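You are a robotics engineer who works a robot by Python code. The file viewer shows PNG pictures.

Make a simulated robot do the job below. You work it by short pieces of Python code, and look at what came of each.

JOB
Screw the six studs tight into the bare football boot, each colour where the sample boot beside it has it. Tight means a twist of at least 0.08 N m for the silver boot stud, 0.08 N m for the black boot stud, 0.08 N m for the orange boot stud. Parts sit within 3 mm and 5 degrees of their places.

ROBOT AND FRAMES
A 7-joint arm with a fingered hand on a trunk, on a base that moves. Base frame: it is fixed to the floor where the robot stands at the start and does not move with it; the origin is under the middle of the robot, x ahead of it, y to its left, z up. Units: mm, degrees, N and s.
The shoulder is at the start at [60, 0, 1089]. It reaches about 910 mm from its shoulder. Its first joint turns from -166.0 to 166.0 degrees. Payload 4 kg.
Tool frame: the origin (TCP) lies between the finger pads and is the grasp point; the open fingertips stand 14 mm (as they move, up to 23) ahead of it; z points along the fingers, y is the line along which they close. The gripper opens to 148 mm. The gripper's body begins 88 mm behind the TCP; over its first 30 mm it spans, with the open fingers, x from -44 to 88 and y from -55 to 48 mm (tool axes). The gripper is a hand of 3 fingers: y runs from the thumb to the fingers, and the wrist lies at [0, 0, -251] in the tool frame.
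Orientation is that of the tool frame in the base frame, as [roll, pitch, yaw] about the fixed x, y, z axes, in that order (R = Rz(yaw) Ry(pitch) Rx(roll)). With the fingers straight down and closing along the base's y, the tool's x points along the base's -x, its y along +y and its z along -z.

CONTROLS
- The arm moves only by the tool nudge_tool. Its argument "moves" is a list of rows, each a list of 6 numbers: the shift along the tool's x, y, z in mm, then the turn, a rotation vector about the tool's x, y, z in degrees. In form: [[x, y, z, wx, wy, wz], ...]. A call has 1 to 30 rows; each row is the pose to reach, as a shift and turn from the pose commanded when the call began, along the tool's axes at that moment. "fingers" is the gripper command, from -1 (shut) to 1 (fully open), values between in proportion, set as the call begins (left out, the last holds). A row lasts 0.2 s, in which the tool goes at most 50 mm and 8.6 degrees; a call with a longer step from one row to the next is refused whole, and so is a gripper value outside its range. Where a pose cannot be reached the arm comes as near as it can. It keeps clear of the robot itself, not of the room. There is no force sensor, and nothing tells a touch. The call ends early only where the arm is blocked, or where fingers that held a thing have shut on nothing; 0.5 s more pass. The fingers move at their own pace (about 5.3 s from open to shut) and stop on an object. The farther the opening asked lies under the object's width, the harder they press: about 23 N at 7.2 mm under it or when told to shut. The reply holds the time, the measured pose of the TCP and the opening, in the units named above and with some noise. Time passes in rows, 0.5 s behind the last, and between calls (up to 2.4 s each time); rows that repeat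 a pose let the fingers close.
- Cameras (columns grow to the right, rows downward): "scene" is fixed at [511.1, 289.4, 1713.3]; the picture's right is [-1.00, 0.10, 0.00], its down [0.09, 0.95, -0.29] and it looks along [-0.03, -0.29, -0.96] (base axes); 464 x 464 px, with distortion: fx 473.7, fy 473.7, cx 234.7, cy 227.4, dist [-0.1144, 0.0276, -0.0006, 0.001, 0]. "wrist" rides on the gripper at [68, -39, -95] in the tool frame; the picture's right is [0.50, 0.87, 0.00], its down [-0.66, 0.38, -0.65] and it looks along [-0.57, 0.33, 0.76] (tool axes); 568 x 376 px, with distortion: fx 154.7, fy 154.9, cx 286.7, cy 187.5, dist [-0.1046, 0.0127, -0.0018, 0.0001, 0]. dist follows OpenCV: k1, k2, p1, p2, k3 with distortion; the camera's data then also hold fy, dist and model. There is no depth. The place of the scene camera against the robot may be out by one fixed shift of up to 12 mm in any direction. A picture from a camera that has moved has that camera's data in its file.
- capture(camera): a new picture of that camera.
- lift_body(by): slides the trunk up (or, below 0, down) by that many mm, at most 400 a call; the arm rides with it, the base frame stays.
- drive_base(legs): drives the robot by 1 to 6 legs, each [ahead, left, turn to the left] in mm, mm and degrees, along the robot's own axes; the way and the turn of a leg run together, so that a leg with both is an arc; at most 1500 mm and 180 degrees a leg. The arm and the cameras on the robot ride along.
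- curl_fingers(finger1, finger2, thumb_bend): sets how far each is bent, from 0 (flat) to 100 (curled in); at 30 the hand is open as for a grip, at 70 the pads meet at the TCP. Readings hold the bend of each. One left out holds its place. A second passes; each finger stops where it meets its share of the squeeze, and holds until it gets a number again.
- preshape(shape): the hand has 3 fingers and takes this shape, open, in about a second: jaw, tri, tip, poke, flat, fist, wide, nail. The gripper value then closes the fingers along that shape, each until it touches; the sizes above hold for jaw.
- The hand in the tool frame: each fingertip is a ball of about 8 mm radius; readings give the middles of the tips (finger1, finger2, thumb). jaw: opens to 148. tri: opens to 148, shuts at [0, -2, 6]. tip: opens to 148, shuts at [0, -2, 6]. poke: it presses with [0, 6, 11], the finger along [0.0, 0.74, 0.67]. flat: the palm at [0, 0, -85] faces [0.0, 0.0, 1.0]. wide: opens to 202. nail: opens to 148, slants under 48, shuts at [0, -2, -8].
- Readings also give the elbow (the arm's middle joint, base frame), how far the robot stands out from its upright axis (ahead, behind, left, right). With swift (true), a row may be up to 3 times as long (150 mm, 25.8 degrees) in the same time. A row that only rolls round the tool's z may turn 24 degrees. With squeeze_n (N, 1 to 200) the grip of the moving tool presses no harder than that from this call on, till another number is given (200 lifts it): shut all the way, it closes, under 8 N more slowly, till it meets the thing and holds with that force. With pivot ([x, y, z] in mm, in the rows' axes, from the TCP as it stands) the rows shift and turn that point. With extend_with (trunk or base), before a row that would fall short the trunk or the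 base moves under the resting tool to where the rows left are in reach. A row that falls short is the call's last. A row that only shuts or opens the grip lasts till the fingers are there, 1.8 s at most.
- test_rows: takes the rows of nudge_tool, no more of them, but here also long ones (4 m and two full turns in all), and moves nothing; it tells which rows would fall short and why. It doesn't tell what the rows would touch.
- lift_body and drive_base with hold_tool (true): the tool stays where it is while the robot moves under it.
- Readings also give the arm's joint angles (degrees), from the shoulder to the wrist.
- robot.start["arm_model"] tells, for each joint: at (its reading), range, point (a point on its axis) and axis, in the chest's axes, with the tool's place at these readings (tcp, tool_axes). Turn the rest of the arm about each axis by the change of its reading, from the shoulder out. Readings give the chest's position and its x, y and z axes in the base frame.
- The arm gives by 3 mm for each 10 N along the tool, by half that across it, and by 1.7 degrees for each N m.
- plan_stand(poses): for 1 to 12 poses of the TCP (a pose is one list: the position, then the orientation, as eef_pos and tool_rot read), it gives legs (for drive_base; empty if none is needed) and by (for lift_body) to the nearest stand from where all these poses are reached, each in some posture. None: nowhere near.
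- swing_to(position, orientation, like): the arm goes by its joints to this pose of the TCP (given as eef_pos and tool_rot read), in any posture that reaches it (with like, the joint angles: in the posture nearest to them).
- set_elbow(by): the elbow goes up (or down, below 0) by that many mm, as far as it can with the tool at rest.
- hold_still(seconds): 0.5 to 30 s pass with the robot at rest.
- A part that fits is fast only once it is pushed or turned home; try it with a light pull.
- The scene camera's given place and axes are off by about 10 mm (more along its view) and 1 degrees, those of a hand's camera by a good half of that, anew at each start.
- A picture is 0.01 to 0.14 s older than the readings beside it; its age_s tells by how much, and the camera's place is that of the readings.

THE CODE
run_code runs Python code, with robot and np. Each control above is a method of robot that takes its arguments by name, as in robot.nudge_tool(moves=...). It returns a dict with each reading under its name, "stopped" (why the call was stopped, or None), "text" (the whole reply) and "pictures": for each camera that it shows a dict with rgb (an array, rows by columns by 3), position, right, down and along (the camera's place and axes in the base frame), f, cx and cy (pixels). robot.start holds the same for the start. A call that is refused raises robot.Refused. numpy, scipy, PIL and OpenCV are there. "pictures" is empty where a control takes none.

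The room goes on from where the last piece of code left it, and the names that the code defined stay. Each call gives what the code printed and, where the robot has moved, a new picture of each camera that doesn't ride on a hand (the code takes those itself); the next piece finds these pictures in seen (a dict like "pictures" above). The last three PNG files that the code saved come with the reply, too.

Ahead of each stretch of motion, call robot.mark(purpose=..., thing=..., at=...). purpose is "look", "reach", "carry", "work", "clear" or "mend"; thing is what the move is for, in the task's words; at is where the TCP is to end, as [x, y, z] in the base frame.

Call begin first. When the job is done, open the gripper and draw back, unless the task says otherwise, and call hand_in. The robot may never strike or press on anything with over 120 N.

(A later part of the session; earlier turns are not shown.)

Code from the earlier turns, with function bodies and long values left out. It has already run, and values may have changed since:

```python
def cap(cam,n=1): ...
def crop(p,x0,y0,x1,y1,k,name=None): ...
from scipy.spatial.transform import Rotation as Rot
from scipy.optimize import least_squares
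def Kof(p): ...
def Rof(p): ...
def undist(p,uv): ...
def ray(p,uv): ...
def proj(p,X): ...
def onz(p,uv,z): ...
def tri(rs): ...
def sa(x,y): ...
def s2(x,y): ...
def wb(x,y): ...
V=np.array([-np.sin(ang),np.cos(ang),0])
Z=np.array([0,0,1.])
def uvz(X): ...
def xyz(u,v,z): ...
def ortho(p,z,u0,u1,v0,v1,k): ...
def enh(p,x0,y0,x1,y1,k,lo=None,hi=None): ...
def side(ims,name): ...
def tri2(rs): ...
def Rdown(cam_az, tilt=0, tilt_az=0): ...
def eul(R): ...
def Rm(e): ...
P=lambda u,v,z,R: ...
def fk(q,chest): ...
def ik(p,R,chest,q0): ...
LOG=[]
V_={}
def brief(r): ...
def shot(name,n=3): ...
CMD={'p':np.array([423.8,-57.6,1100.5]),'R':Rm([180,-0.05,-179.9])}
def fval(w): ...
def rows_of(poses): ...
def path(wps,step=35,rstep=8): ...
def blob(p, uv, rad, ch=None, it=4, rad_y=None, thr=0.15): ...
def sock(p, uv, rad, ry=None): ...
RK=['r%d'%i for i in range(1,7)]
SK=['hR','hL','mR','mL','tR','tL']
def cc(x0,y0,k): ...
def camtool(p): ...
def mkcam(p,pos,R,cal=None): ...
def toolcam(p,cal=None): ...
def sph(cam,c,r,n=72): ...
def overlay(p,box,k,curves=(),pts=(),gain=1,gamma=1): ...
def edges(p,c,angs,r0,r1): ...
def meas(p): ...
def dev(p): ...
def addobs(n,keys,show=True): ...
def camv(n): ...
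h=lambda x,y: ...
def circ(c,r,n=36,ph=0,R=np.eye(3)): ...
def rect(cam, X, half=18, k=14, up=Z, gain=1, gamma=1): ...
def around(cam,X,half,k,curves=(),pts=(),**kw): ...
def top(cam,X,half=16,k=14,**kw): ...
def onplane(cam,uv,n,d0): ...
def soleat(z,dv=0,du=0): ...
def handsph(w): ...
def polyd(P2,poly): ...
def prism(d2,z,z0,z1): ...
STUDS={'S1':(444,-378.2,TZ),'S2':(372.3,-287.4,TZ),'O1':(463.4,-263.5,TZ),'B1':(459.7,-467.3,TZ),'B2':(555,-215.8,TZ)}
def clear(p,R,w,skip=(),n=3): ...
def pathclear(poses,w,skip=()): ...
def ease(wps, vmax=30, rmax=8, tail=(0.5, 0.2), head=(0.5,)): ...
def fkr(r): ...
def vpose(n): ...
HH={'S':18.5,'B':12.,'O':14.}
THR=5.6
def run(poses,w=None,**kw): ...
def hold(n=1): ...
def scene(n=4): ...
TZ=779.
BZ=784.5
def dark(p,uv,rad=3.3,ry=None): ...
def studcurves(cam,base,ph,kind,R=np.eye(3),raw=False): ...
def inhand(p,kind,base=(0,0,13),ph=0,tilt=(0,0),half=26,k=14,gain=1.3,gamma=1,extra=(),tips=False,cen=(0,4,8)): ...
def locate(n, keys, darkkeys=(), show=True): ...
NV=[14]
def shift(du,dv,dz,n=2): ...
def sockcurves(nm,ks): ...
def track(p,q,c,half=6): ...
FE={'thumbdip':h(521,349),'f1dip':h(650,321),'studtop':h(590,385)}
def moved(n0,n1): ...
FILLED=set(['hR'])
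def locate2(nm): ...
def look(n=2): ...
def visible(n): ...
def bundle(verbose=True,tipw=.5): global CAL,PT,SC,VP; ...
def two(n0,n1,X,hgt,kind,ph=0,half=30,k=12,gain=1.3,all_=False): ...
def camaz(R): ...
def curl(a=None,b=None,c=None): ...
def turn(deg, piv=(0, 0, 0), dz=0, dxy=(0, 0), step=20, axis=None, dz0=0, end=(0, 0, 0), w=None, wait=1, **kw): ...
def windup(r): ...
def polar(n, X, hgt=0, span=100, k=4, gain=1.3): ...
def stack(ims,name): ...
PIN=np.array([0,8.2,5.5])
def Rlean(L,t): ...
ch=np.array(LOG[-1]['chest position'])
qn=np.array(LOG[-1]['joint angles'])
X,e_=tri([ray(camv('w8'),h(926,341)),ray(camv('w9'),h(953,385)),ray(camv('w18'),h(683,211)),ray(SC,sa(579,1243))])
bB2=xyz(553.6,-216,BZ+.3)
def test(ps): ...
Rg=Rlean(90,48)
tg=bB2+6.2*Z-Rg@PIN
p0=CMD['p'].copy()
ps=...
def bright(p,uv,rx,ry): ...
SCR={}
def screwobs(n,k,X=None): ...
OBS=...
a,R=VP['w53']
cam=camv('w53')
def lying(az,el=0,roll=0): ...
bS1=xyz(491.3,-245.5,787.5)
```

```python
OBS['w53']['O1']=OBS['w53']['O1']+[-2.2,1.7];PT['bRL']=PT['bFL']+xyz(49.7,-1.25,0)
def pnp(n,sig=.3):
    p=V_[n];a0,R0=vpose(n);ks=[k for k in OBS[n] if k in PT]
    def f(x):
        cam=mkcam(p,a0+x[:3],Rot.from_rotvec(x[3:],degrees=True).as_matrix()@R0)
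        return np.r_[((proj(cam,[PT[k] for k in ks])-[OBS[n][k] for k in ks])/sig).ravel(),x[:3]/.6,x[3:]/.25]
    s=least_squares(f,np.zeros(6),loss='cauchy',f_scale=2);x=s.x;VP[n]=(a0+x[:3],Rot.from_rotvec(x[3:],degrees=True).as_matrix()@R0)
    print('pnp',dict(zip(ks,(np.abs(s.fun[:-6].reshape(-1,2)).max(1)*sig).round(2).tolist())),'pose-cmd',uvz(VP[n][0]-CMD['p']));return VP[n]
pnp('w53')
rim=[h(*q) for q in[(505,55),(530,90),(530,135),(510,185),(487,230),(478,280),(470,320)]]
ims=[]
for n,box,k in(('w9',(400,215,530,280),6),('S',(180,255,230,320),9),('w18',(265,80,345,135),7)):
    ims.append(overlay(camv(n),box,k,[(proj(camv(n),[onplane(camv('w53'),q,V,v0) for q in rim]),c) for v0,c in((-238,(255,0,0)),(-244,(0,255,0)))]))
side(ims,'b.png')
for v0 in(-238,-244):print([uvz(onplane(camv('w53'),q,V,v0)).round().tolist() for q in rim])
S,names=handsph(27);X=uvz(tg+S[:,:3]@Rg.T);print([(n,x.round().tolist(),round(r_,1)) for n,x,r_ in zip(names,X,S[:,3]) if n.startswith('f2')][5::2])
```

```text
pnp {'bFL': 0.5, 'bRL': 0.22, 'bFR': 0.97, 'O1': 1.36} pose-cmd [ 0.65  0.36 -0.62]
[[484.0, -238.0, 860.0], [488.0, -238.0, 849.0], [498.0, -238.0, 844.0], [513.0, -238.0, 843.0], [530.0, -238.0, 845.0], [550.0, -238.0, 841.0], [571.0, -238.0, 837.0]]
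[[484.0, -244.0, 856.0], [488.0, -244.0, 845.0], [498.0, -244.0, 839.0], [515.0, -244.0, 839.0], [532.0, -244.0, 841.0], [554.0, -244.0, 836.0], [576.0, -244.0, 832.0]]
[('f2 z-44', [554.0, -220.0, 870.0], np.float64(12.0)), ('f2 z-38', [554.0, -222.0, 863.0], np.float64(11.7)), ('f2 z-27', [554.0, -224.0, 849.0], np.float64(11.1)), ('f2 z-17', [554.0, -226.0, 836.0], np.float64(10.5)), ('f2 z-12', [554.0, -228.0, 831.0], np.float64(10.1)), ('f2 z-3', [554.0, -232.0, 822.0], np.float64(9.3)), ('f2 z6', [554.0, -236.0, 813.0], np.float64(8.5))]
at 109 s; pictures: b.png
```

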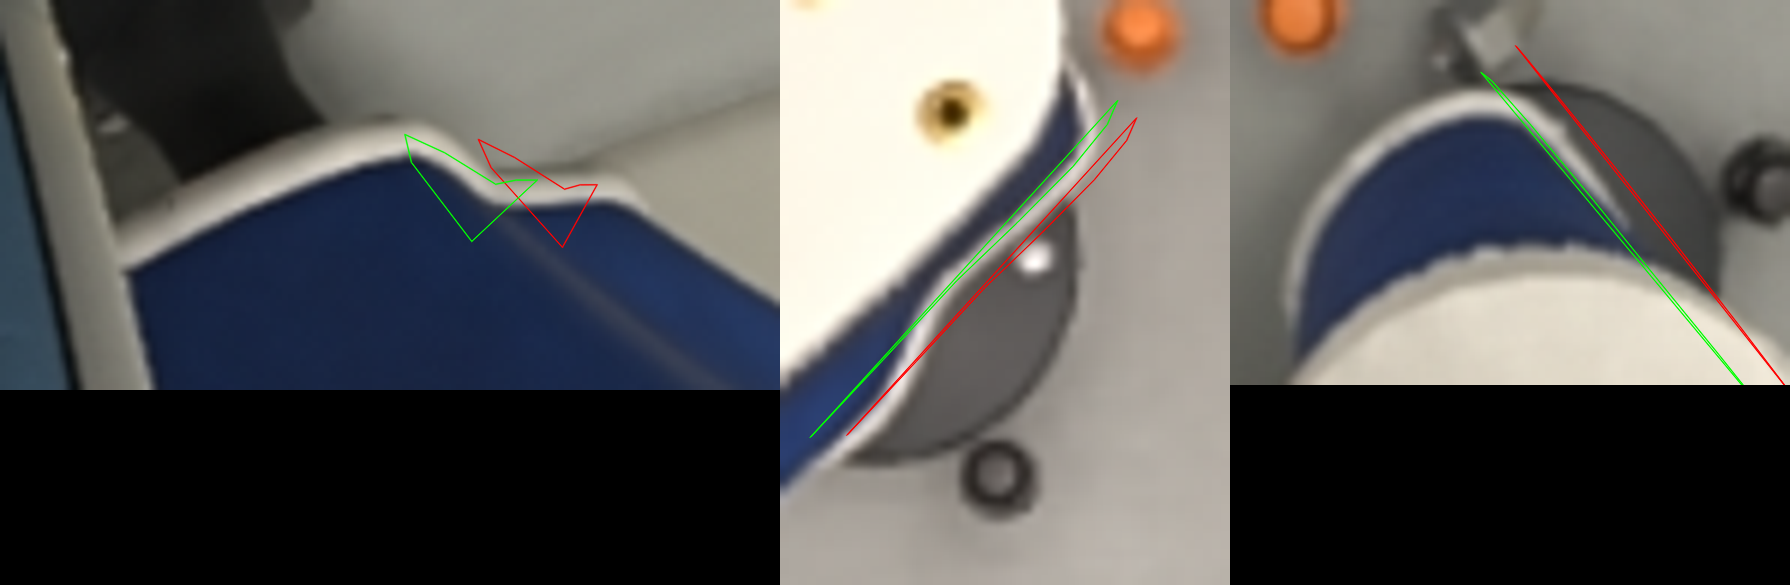

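```python
BZ=785.;bB2=xyz(553.3,-216.2,BZ)
Rg=Rlean(90,53);tg=bB2+6.0*Z-Rg@PIN
a,R=VP['w53'];off=(a-CMD['p'])*[1,1,0]*.5
r=run(ease([(tg-off+xyz(0,9,6),Rg),(tg-off,Rg)],vmax=8))
def lookt(ks,n=3):
    NV[0]+=1;nm='w%d'%NV[0];p=shot(nm,n);OBS[nm]={}
    if [k for k in ks if k in RK]:addobs(nm,[k for k in ks if k in RK],False)
    for k in ks:
        if k in SCR:OBS[nm][k]=screwobs(nm,k)[0]
    print(nm,end=' ')
    if ks:a,R=pnp(nm)
    else:a,R=VP[nm]=vpose(nm)
    return nm,p,a,R
nm,p,a,R=lookt(['bFL']);print('pinch point in tool',R.T@(bB2+6*Z-a))
def studview(nm,b,ph,kind,half=26,k=13,gain=1.6,gamma=.6,R=np.eye(3),raw=False,tips=True):
    cam=camv(nm);a,Rt=VP[nm];cs=studcurves(cam,b,ph,kind,R,raw)
    if tips:cs+=[(proj(cam,sph(cam,a+Rt@np.array(t),8)),(255,255,255)) for t in V_[nm]['r']['fingertips']]
    return [around(cam,b+6*R[:,2],half,k,cs,gain=gain,gamma=gamma),around(cam,b+6*R[:,2],half,k,gain=gain,gamma=gamma)]
side(studview(nm,bB2,0,'B'),'a.png')
```

```text
t 110.1 uvz [ 552.99 -215.52  799.2 ] rot [-127.3, 0.0, -141.8] w 27.7 q [-79.5, 68.9, -45.4, 109.8, -19.1, 27.3, -56.9] stop None
   meas-cmd [ 0.02  1.4  -1.66] fk-cmd [-0.72  1.97 -0.09] [ 0.37 -0.01 -0.16] tips [[19.0, 10.2, 5.6], [-19.6, 10.1, 5.8], [0.7, -21.7, 5.9]] chest [75.8, 48.3, 1090.0]
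w54 pnp {'bFL': 0.09} pose-cmd [ 0.73  1.66 -0.27]
pinch point in tool [0.4  7.06 6.56]
at 110 s; pictures: scene, a.png
```

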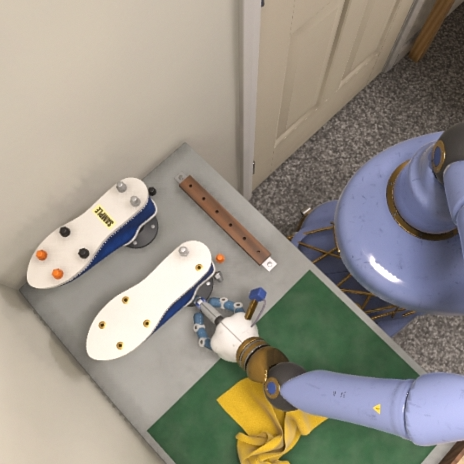

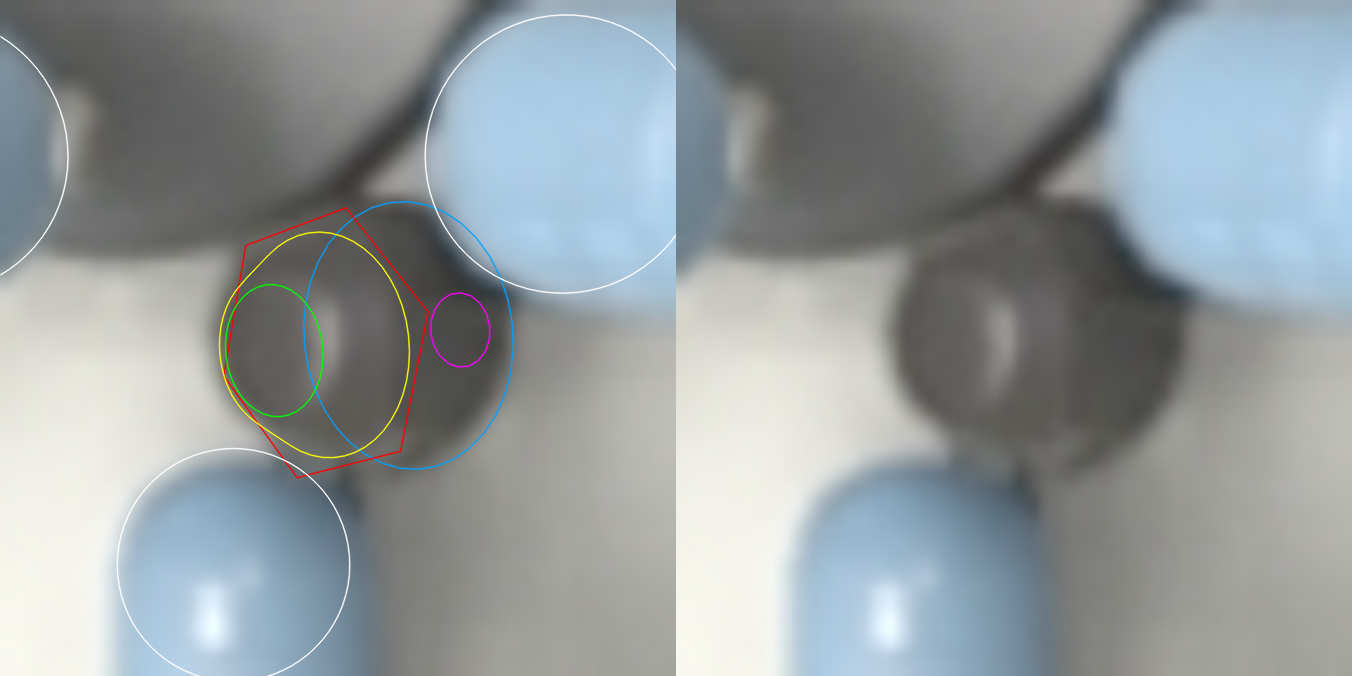

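```python
r=run(shift(0,-1.2,0,1)*4,w=13,squeeze_n=7)
n0=nm;nm,p,a,R=lookt(['bFL']);print(r['bend'])
side(studview(nm,bB2,0,'B'),'b.png')
```

```text
t 111.2 uvz [ 553.21 -215.57  798.8 ] rot [-127.3, 0.0, -141.8] w 17.3 q [-79.4, 69.0, -45.4, 109.7, -19.2, 27.2, -56.9] stop None
   meas-cmd [ 0.24  2.55 -2.06] fk-cmd [ 0.05  2.45 -0.48] [ 0.35 -0.   -0.05] tips [[15.1, 5.9, 5.0], [-14.1, 5.8, 6.3], [-0.1, -11.9, 4.9]] chest [75.9, 48.3, 1090.0]
w55 pnp {'bFL': 0.11} pose-cmd [ 0.97  1.96 -1.01]
[66.0, 67.0, 67.0]
at 111 s; pictures: scene, b.png
```

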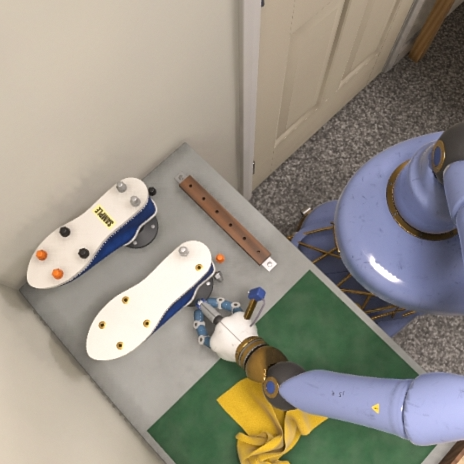

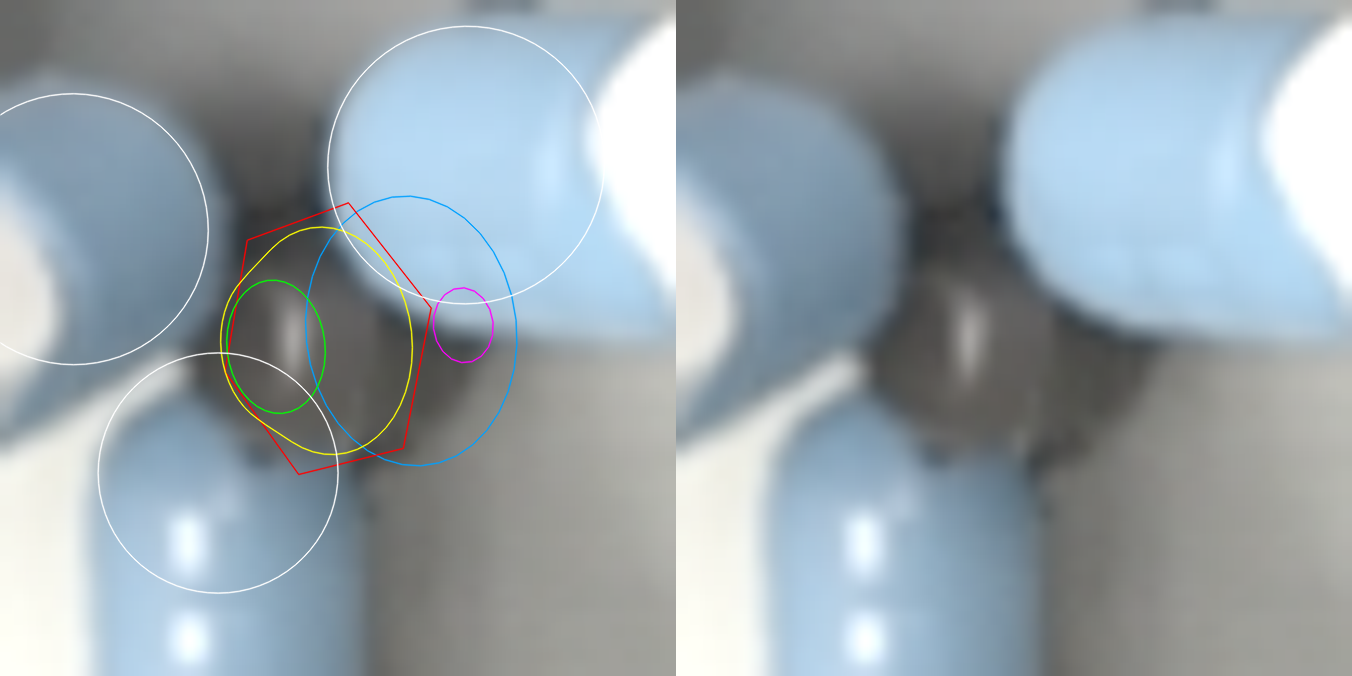

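```python
del STUDS['B2']
HB=R.T@(bB2-a)+[0,-2.4,0];HR=R.T@np.eye(3)   # stud base and axes in the tool frame
TIP=HB-THR*HR[:,2];print(HB,TIP)
p0=CMD['p'].copy();hv=PT['mR']+xyz(3,2,12)-Rg@TIP
robot.mark(purpose='carry',thing='black boot stud',at=list(PT['mR']-Rg@TIP))
ps=ease([(p0+xyz(0,3,4),None,5),(p0+xyz(0,25,22),None,14),(xyz(590,-178,900),None),(xyz(620,-205,965),None),(xyz(638,-265,970),None),(hv,None,16)],vmax=30)
print(len(ps),pathclear(ps,14))
if test(ps):
    r=run(ps);nm,p,a,R=look();print('tip-socket',uvz(a+R@TIP-PT['mR']))
    crop(p,0,0,568,376,2,'a.png')
def held(nm,kind,ph,ks=(),half=32,k=11,gain=1.3,gamma=.7):
    cam=camv(nm);a,R=VP[nm];b=a+R@HB;cs=studcurves(cam,b,ph,kind,R@HR)+sockcurves(nm,ks)
    return [around(cam,b,half,k,cs,gain=gain,gamma=gamma),around(cam,b,half,k,gain=gain,gamma=gamma)]
side(held(nm,'B',0,['mR'],gain=1),'b.png')
```

```text
[0.63 9.38 9.03] [ 0.62 13.84 12.43]
15 [(2.5, 'bare stand', 'f0 z6'), (4.4, 'table', 'f0 z6'), (5.3, 'bare', 'f2 z-12'), (76.4, 'Sa', 'f0 z-44')]
every row is in reach
fingertips at the last pose, as now bent (base frame): [[678.0, 159.0, 953.0], [700.0, 177.0, 953.0], [695.0, 161.0, 967.0]]
t 114.7 uvz [ 645.31 -297.24  960.7 ] rot [-127.1, 0.1, -141.5] w 18.6 q [-64.8, 53.7, -48.8, 92.2, -23.2, 41.9, -78.6] stop None
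   meas-cmd [ 0.76 -0.85 -0.19] fk-cmd [ 0.24 -0.04  0.01] [ 0.07 -0.07  0.18] tips [[13.8, 6.8, 4.2], [-14.1, 5.8, 6.3], [-0.1, -11.9, 4.9]] chest [75.8, 48.4, 1090.0]
w56 locate {'mL': 0.03} pose-cmd [ 1.4  -0.94  0.17] [ 0.09 -0.06  0.1 ]
tip-socket [ 4.42  1.09 12.16]
at 115 s; pictures: scene, a.png, b.png
```

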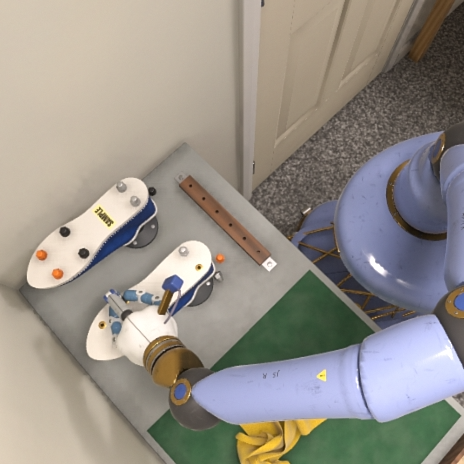

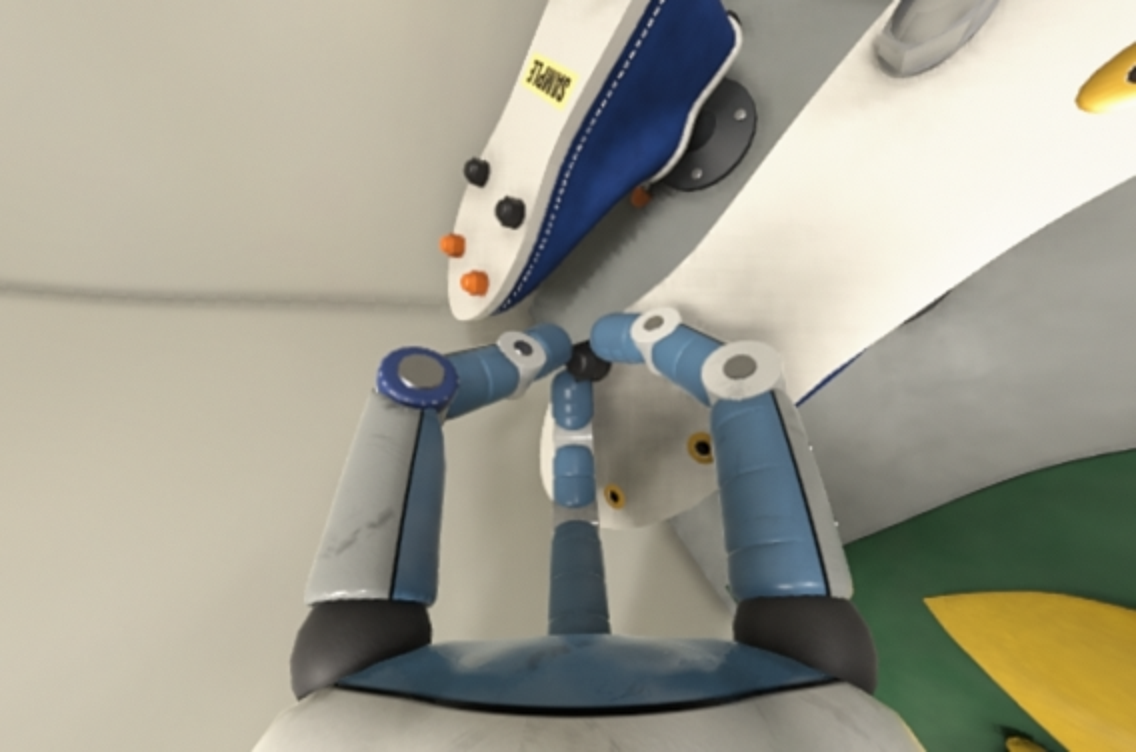

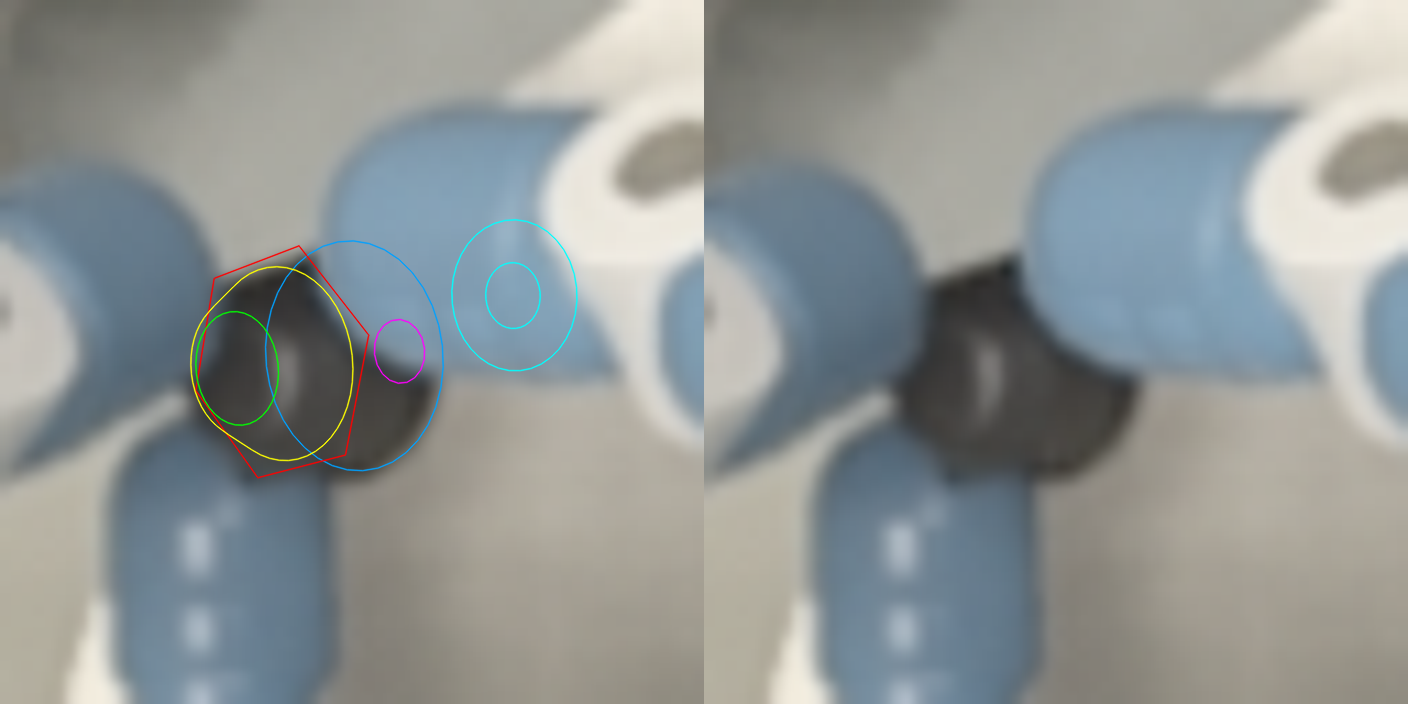

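```python
def loc(nm,ks):
    VP.pop(nm,None);OBS[nm]={};p=V_[nm];cam=camv(nm)
    far=[k for k in ks if k in RK or (k in SK and np.linalg.norm(PT[k]-cam['position'])>190)]
    addobs(nm,far,False)
    for k in ks:
        if k in SCR:OBS[nm][k]=screwobs(nm,k)[0]
        elif k not in far:
            ring=proj(cam,circ(PT[k],4.4));OBS[nm][k]=dark(p,proj(cam,PT[k])[0],*(ring.max(0)-ring.min(0))/2)
    return pnp(nm,.2)
def lookk(ks,n=3):
    NV[0]+=1;nm='w%d'%NV[0];p=shot(nm,n);print(nm,end=' ');a,R=loc(nm,ks);return nm,p,a,R
HB=HB+[-.55,.05,-.42];TIP=HB-THR*HR[:,2]
KS=['mL','tL','sFL','sRL'];a,R=loc(nm,KS);e=uvz(a+R@TIP-PT['mR']);print(e)
t1=CMD['p']-xyz(*e)+2*Z
r=run(ease([(t1+5*Z,None),(t1,None)],vmax=4))
nm,p,a,R=lookk(KS);e=uvz(a+R@TIP-PT['mR']);print('tip-socket',e)
crop(p,220,60,420,280,4,'a.png')
```

```text
pnp {'mL': 0.29, 'tL': 0.17, 'sFL': 0.15, 'sRL': 0.06} pose-cmd [ 1.26 -0.92 -0.24]
[ 4.86  1.59 11.97]
t 116.0 uvz [ 640.49 -297.37  951.8 ] rot [-127.1, 0.1, -141.5] w 18.5 q [-65.0, 54.3, -48.9, 93.6, -23.4, 40.4, -77.5] stop None
   meas-cmd [0.79 0.6  0.88] fk-cmd [-0.18 -0.41  1.01] [ 0.06 -0.12  0.09] tips [[15.0, 7.5, 5.4], [-14.5, 6.9, 3.7], [0.2, -10.7, 3.7]] chest [75.9, 48.3, 1090.0]
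w57 pnp {'mL': 0.07, 'tL': 0.19, 'sFL': 0.04, 'sRL': 0.01} pose-cmd [ 0.72 -0.76  1.28]
tip-socket [-0.46  0.12  3.52]
at 116 s; pictures: scene, a.png
```

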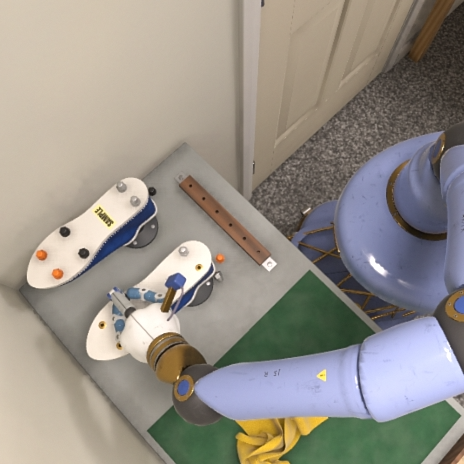

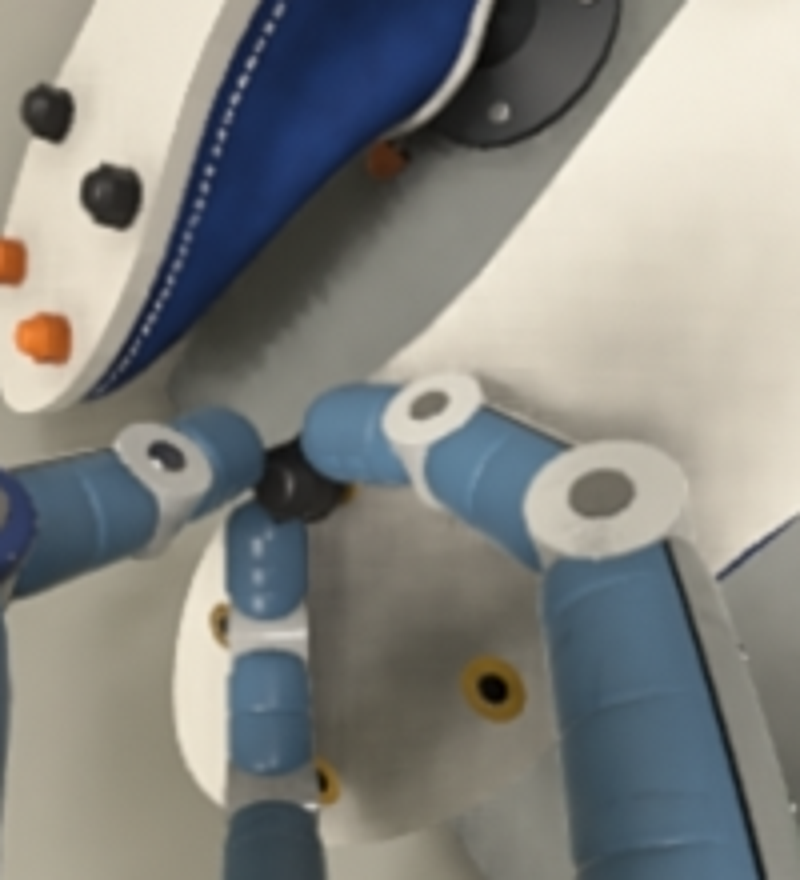

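```python
FE['studtop']=h(587,362);moved('w56',nm)
side([held('w56','B',0,[],gain=1,half=20,k=14)[0]]+held(nm,'B',0,['mR'],gain=1,half=20,k=14),'b.png')
```

```text
moved {'thumbdip': [0.03, 0.07, 1.0], 'f1dip': [0.3, -0.27, 0.99], 'studtop': [0.5, -0.37, 0.98]}
at 116 s; pictures: b.png
```

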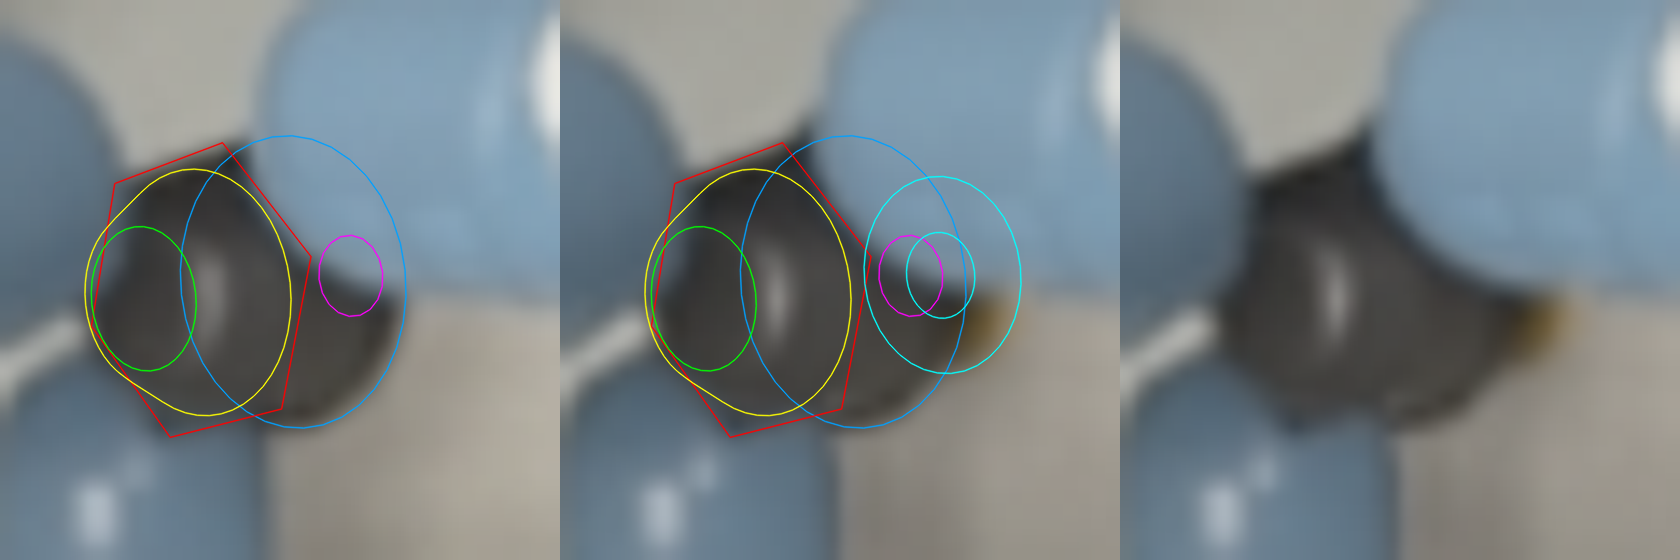

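```python
HB=HB+[.2,0,.1];TIP=HB-THR*HR[:,2]
n0=nm;r=run(shift(.4,0,-5.6,4))
nm,p,a,R=lookk(['mL','sFL','sRL']);e=uvz(a+R@TIP-PT['mR']);print('tip-socket',e);moved(n0,nm)
side(held(nm,'B',0,['mR'],gain=1,half=20,k=12),'a.png')
```

```text
t 117.2 uvz [ 639.76 -296.03  946.2 ] rot [-127.1, 0.1, -141.5] w 18.9 q [-65.0, 54.9, -48.7, 93.6, -23.3, 40.1, -77.0] stop None
   meas-cmd [-0.33  1.94  0.88] fk-cmd [-0.49  0.76  1.53] [ 0.06 -0.15  0.08] tips [[14.5, 5.2, 4.2], [-14.5, 6.9, 3.7], [-0.3, -10.9, 4.2]] chest [75.7, 48.3, 1090.1]
w58 pnp {'mL': 0.05, 'sFL': 0.07, 'sRL': 0.06} pose-cmd [0.36 0.24 1.29]
tip-socket [-0.64  1.07 -2.14]
moved {'thumbdip': [-0.37, -0.24, 0.99], 'f1dip': [-1.3, -0.43, 0.99], 'studtop': [-1.57, -0.53, 0.92]}
at 117 s; pictures: scene, a.png
```

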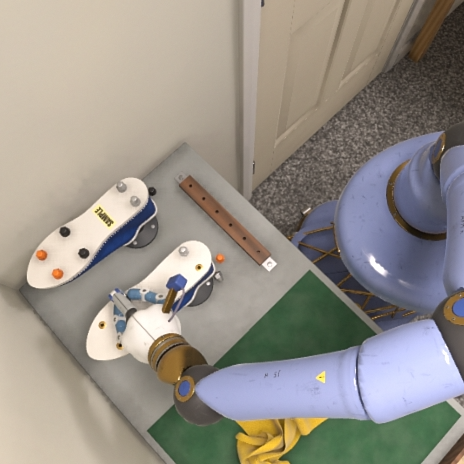

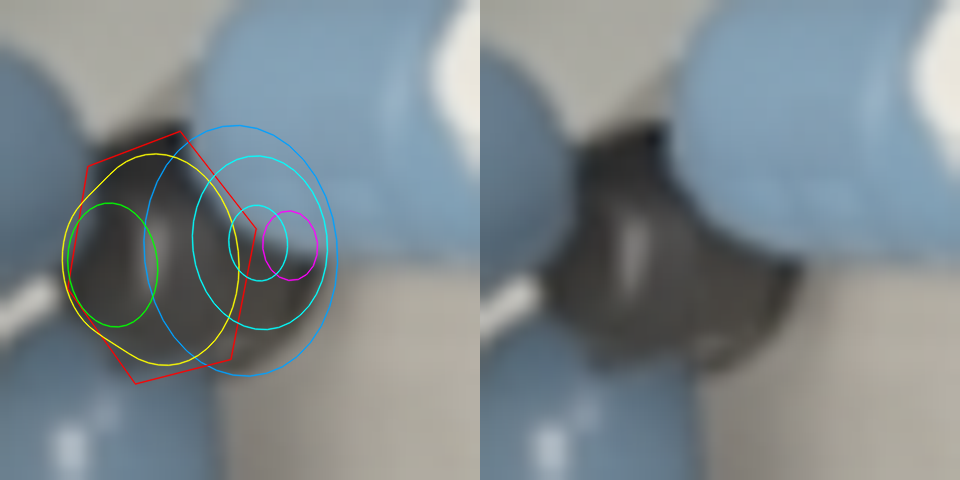

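```python
FILLED.add('mR')
r=run(hold(2),w=27)
n0=nm;nm,p,a,R=lookk(['mL','sFL','sRL']);moved(n0,nm)
side(studview(n0,PT['mR']+3.8*Z,0,'B',half=20,k=12,gain=1,tips=False)[:1]+studview(nm,PT['mR']+3.8*Z,0,'B',half=20,k=12,gain=1,tips=False),'b.png')
```

```text
t 118.7 uvz [ 639.72 -296.25  946.4 ] rot [-127.1, 0.1, -141.5] w 27.4 q [-65.0, 54.9, -48.7, 93.6, -23.3, 40.1, -77.0] stop None
   meas-cmd [-0.38  1.72  1.08] fk-cmd [-0.62  0.74  1.49] [ 0.06 -0.15  0.08] tips [[18.1, 7.0, 5.5], [-17.7, 7.0, 3.4], [-0.4, -15.2, 4.4]] chest [75.6, 48.2, 1090.0]
w59 pnp {'mL': 0.06, 'sFL': 0.03, 'sRL': 0.07} pose-cmd [0.27 0.01 1.37]
moved {'thumbdip': [-5.3, -2.2, 0.99], 'f1dip': [4.73, -2.63, 0.99], 'studtop': [1.5, -2.47, 0.63]}
at 119 s; pictures: scene, b.png
```

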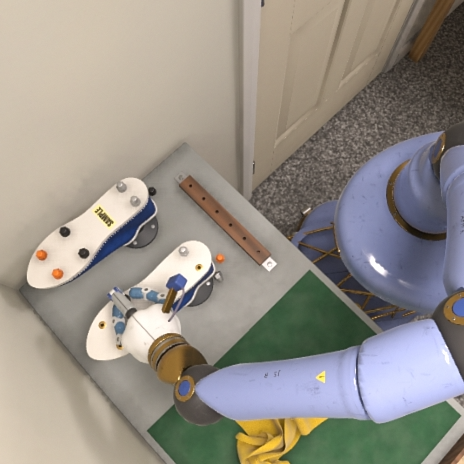

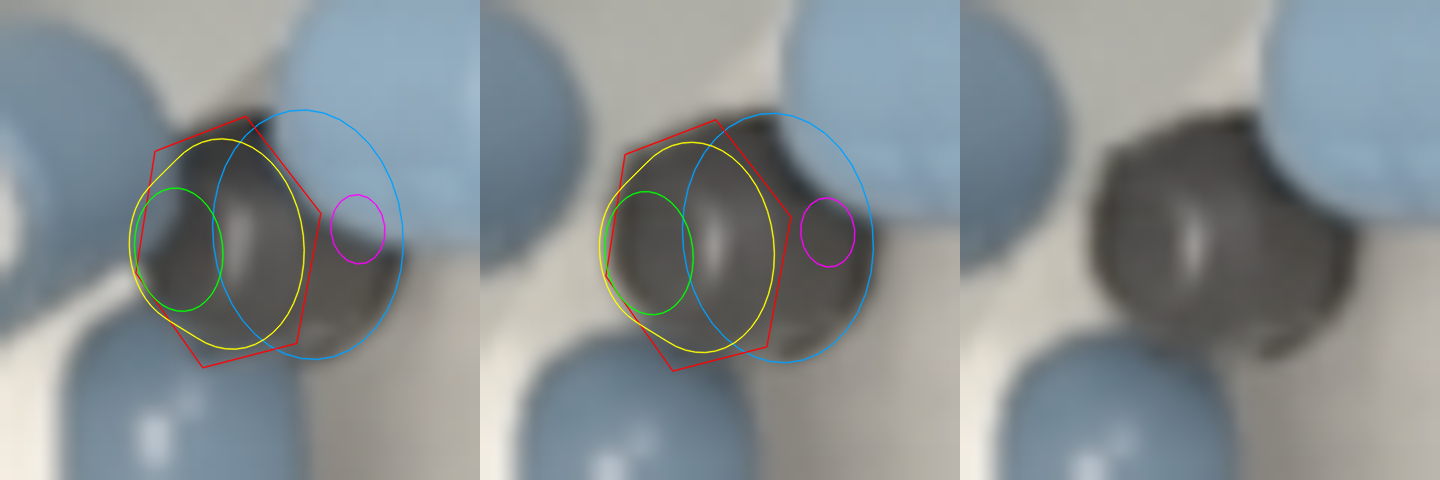

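```python
def upright(k,az,w=31,lift=6,zc=16.3):
    robot.mark(purpose='work',thing={'h':'silver','m':'black','t':'orange'}[k[0]]+' boot stud',at=list(PT[k]+zc*Z))
    p0=CMD['p'].copy();Ru=Rdown(az);tg=PT[k]+zc*Z-xyz(.5,.3,0)
    Rh=CMD['R']@Rot.from_rotvec(.7*Rot.from_matrix(CMD['R'].T@Ru).as_rotvec()).as_matrix()
    ps=[(p0+lift*.5*Z,CMD['R'].copy())]+ease([(p0+lift*Z,None,12),(tg*.7+p0*.3+lift*Z,Rh),(tg,Ru)],rmax=8.4,tail=(.5,.25))
    print(len(ps),pathclear(ps,w))
    if test(ps): return run(ps,w=w)
r=upright('mR',240)
nm,p,a,R=look();print('tcp-socket',uvz(a-PT['mR']),camaz(R))
side(studview(nm,PT['mR']+3.8*Z,0,'B',half=24,k=11,gain=1.1,tips=False),'a.png')
```

```text
11 [(-5.2, 'bare', 'f0 z6'), (61.1, 'Sa', 'f0 z-44'), (61.9, 'sample', 'f2 z-27'), (62.6, 'sample studs', 'f2 z-38')]
every row is in reach
fingertips at the last pose, as now bent (base frame): [[675.0, 148.0, 943.0], [688.0, 181.0, 943.0], [702.0, 157.0, 943.0]]
t 121.3 uvz [ 639.13 -300.38  946.  ] rot [179.9, 0.0, -111.6] w 31.9 q [-14.4, 43.4, -4.9, 73.2, 3.8, 63.6, -149.2] stop None
   meas-cmd [-1.3  -0.1  -0.66] fk-cmd [-1.16  0.44  1.05] [0.06 0.02 0.09] tips [[21.2, 12.7, 5.7], [-21.6, 11.7, 6.0], [0.8, -23.4, 6.1]] chest [75.9, 48.2, 1090.0]
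w60 locate {'hL': 0.02, 'tL': 0.04, 'mL': 0.08} pose-cmd [ 0.21 -0.31 -0.21] [ 0.    0.1  -0.04]
tcp-socket [-0.29 -0.61 16.09] 239.95646736472048
at 121 s; pictures: scene, a.png
```

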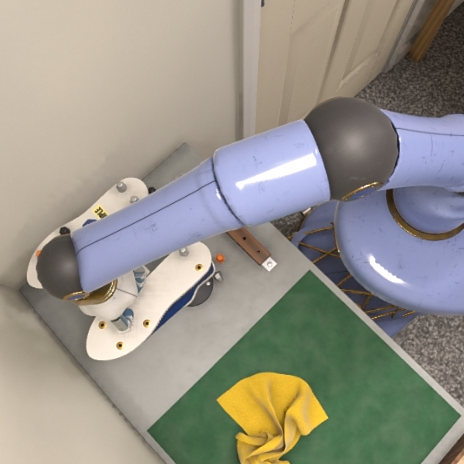

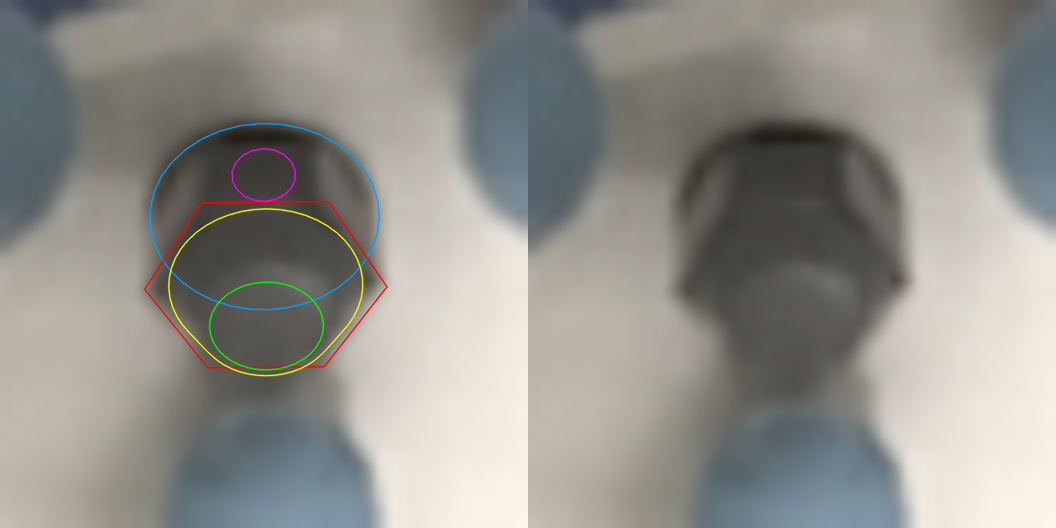

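```python
r=run(hold(1)+shift(.2,.5,-1.0,2),w=8)
nm,p,a,R=look();print('tcp-socket',uvz(a-PT['mR']),camaz(R),windup(r))
side(studview(nm,PT['mR']+3.8*Z,0,'B',half=24,k=11,gain=1.1,tips=False),'b.png')
```

```text
t 122.8 uvz [ 640.49 -299.79  945.8 ] rot [180.0, 0.0, -111.6] w 16.2 q [-14.4, 43.5, -4.9, 73.1, 3.7, 63.6, -149.1] stop None
   meas-cmd [-0.14 -0.01  0.14] fk-cmd [-1.36 -0.46  1.65] [-0.03  0.06  0.04] tips [[13.4, 6.5, 5.3], [-13.4, 7.7, 5.3], [0.0, -15.3, 4.7]] chest [75.7, 48.2, 1090.0]
w61 locate {'hL': 0.03, 'tL': 0.1, 'mL': 0.11} pose-cmd [ 0.32 -0.52  1.08] [-0.01  0.03 -0.02]
tcp-socket [ 0.02 -0.32 16.38] 239.98297115170573 (1.3, 15.2, 5.1)
at 123 s; pictures: scene, b.png
```

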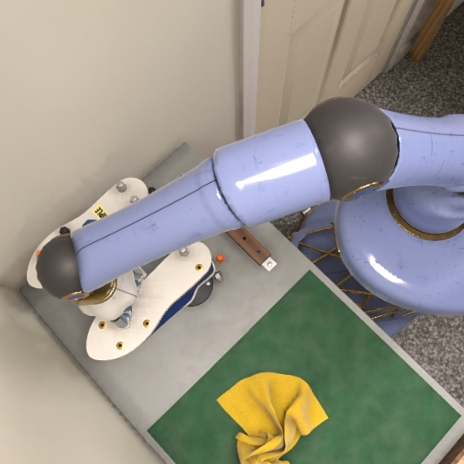

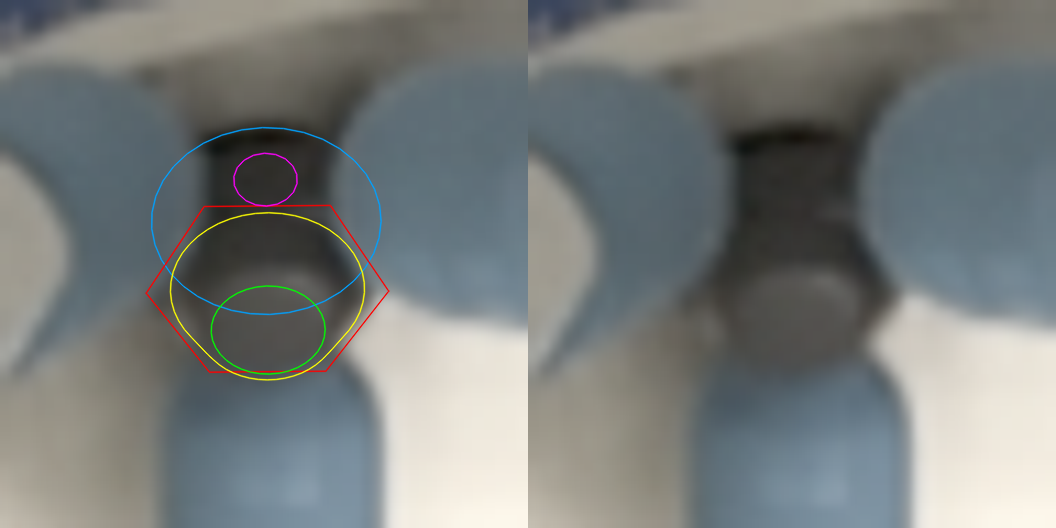

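```python
r=turn(350,dz0=-.3,dz=-1.3,step=20)
nm,p,a,R=look();print('tcp-socket',uvz(a-PT['mR']),camaz(R),windup(r))
side(studview(nm,PT['mR']+2.4*Z,camaz(R),'B',half=24,k=11,gain=1.1,tips=False),'a.png')
```

```text
t 127.2 uvz [ 641.59 -299.52  944.3 ] rot [-179.7, 0.1, -101.8] w 17.1 q [-45.8, 63.6, -70.6, 73.5, 58.9, 80.6, 171.3] stop None
   fk-cmd [-1.11 -0.7   1.47] [-0.19 -0.2  -0.11] tips [[12.7, 7.2, 4.2], [-11.8, 6.8, 4.4], [-0.2, -13.9, 5.2]] [67.0, 67.0, 66.0]
w62 locate {'hL': 0.04, 'tL': 0.06} pose-cmd [ 0.59 -0.77  1.49] [-0.12 -0.37  1.02]
tcp-socket [ 0.29 -0.57 15.19] 251.02301857080428 (0.4, 14.0, 4.6)
at 127 s; pictures: scene, a.png
```

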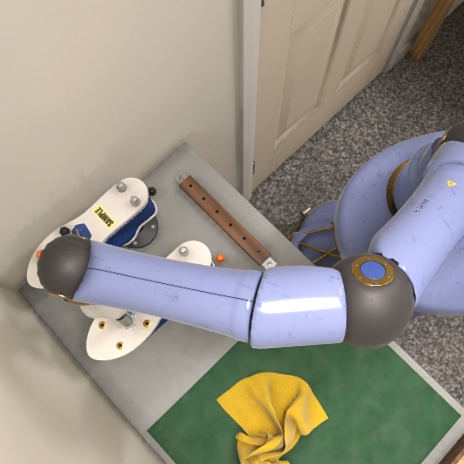

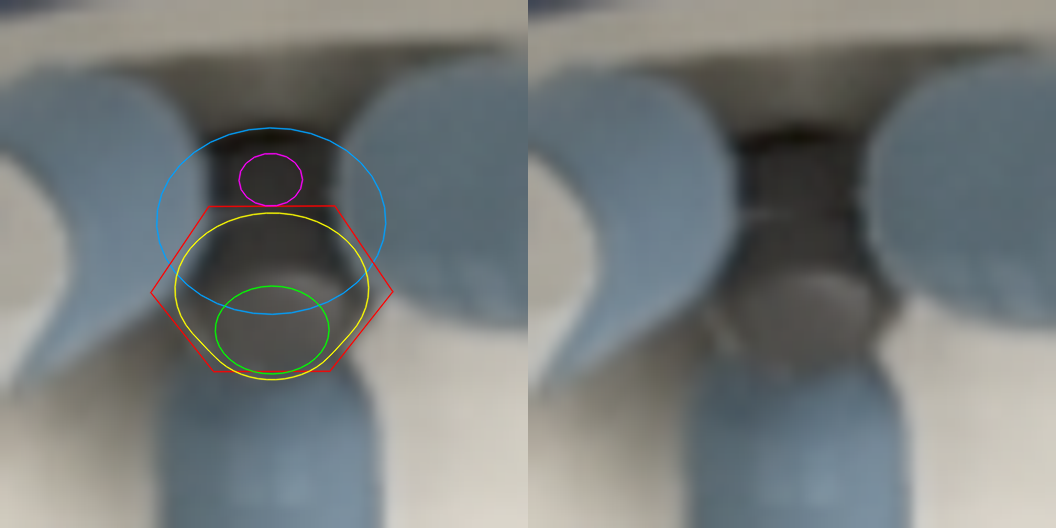

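```python
def stroke(k,kind,hgt,back=360,fwd=358,zc=14.9,press=1.3,sink=1.0,name='a.png',step=22):
    dz0=PT[k][2]+zc-CMD['p'][2]
    turn(-back,w=28,dz0=dz0,step=23.9,squeeze_n=200)
    n0,p,a,R=look();e=uvz(a-PT[k]);print('tcp-socket',e,camaz(R));ph0=camaz(R)
    assert 13.6<e[2]<16.5 and np.hypot(*e[:2])<2.5
    r=turn(fwd,w=0,wait=3,dz0=-press,dz=-sink,dxy=-.6*e[:2],step=step)
    nm,p,a,R=look();print('tcp-socket',uvz(a-PT[k]),camaz(R),'windup,r,z',windup(r))
    g=dict(half=22,k=10,gain=1.1 if kind!='S' else 1.3,gamma=.6 if kind=='B' else 1,tips=False)
    side(studview(n0,PT[k]+hgt*Z,ph0,kind,**g)+studview(nm,PT[k]+max(0,hgt-1.25*fwd/360)*Z,camaz(R),kind,**g),name)
    return nm
nm=stroke('mR','B',2.6,name='b.png')
```

```text
t 132.3 uvz [ 640.52 -302.49  945.1 ] rot [179.9, -0.2, -101.6] w 28.8 q [-14.0, 43.8, -4.1, 72.8, 3.0, 63.6, -158.7] stop None
   fk-cmd [-0.27 -0.97  0.48] [-0.07  0.15  0.13] tips [[19.1, 11.3, 6.4], [-18.8, 10.9, 5.1], [-0.1, -24.3, 5.2]] [62.0, 63.0, 62.0]
w63 locate {'hL': 0.02, 'tL': 0.07, 'mL': 0.08} pose-cmd [ 0.97 -1.31 -0.02] [-0.09  0.14  0.04]
tcp-socket [ 0.67 -1.11 14.88] 250.04461374710317
t 138.1 uvz [ 639.95 -298.22  943.4 ] rot [179.9, -0.2, -99.7] w 20.9 q [-46.2, 64.3, -71.5, 73.6, 59.6, 81.3, 169.1] stop None
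   fk-cmd [-1.44  0.75  1.41] [-0.1   0.21 -0.09] tips [[12.0, 6.2, 4.7], [-9.8, 6.0, 4.8], [0.2, -14.7, 2.4]] [68.0, 68.0, 63.0]
w64 locate {'hL': 0.06, 'tL': 0.07} pose-cmd [-0.69  0.29  1.23] [-0.27 -0.34  0.22]
tcp-socket [-1.39  1.16 13.83] 252.2209777823544 windup,r,z (1.1, 13.2, 4.0)
at 138 s; pictures: scene, b.png
```

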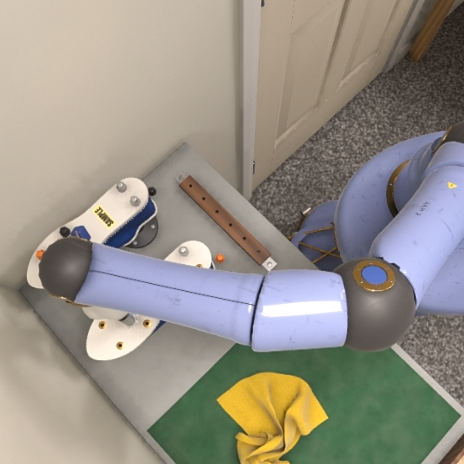

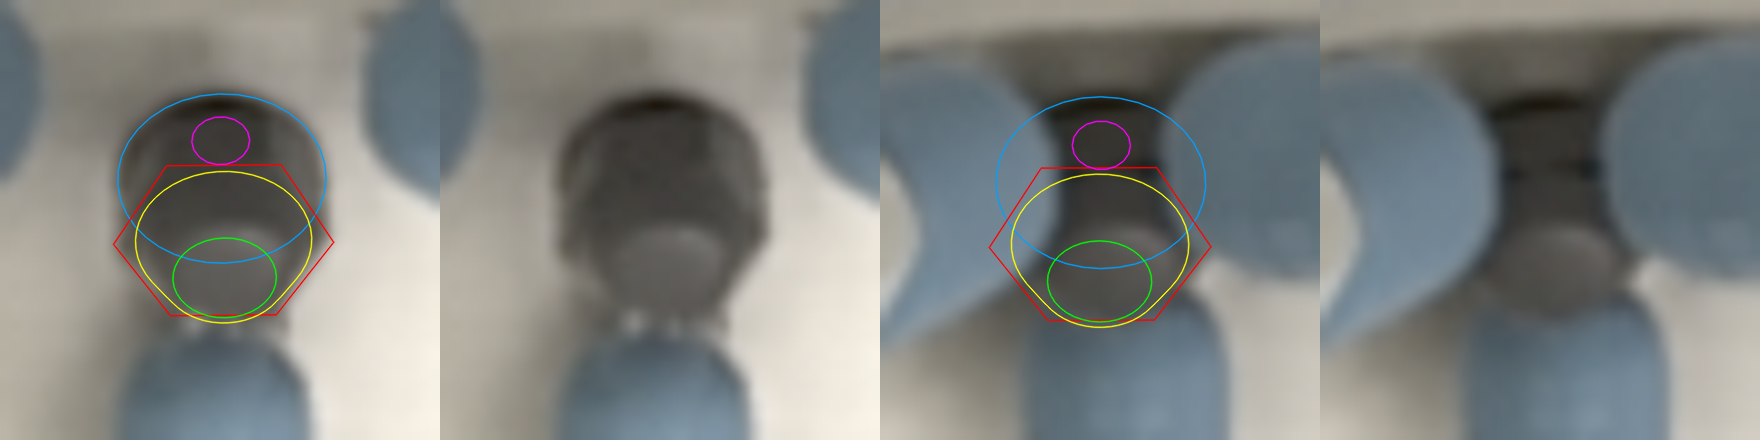

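```python
nm=stroke('mR','B',1.2,fwd=270,zc=14.5,press=2,sink=.5,name='a.png')
```

```text
t 143.0 uvz [ 641.47 -299.68  944.3 ] rot [-179.9, 0.0, -99.5] w 23.2 q [-13.5, 43.5, -3.1, 73.2, 2.4, 63.2, -160.4] stop None
   fk-cmd [0.81 0.18 1.09] [-0.06 -0.15  0.33] tips [[14.9, 7.4, 4.7], [-12.3, 7.1, 3.4], [0.2, -14.7, 2.4]] [65.0, 67.0, 64.0]
w65 locate {'hL': 0.01, 'tL': 0.03} pose-cmd [ 2.02 -0.2   0.37] [-0.09 -0.17  0.23]
tcp-socket [ 1.31  0.67 14.87] 252.22639785331137
t 147.2 uvz [ 638.61 -299.58  947.2 ] rot [-179.7, -0.3, -9.3] w 20.6 q [-42.4, 56.7, -59.1, 74.1, 48.4, 74.5, 83.0] stop None
   fk-cmd [-0.47 -0.81  4.57] [-0.03 -0.51  0.27] tips [[9.6, 5.4, 2.5], [-9.4, 3.0, 1.8], [-0.2, -10.0, 0.2]] [70.0, 71.0, 65.0]
w66 locate {'r3': 0.19, 'r4': 0.23, 'tR': 0.26, 'tL': 0.21} pose-cmd [-0.34 -0.38  5.43] [-0.24 -0.56  1.21]
tcp-socket [-1.83  0.08 17.43] 343.2090517092327 windup,r,z (-3.3, 10.3, 1.5)
at 147 s; pictures: scene, a.png
```

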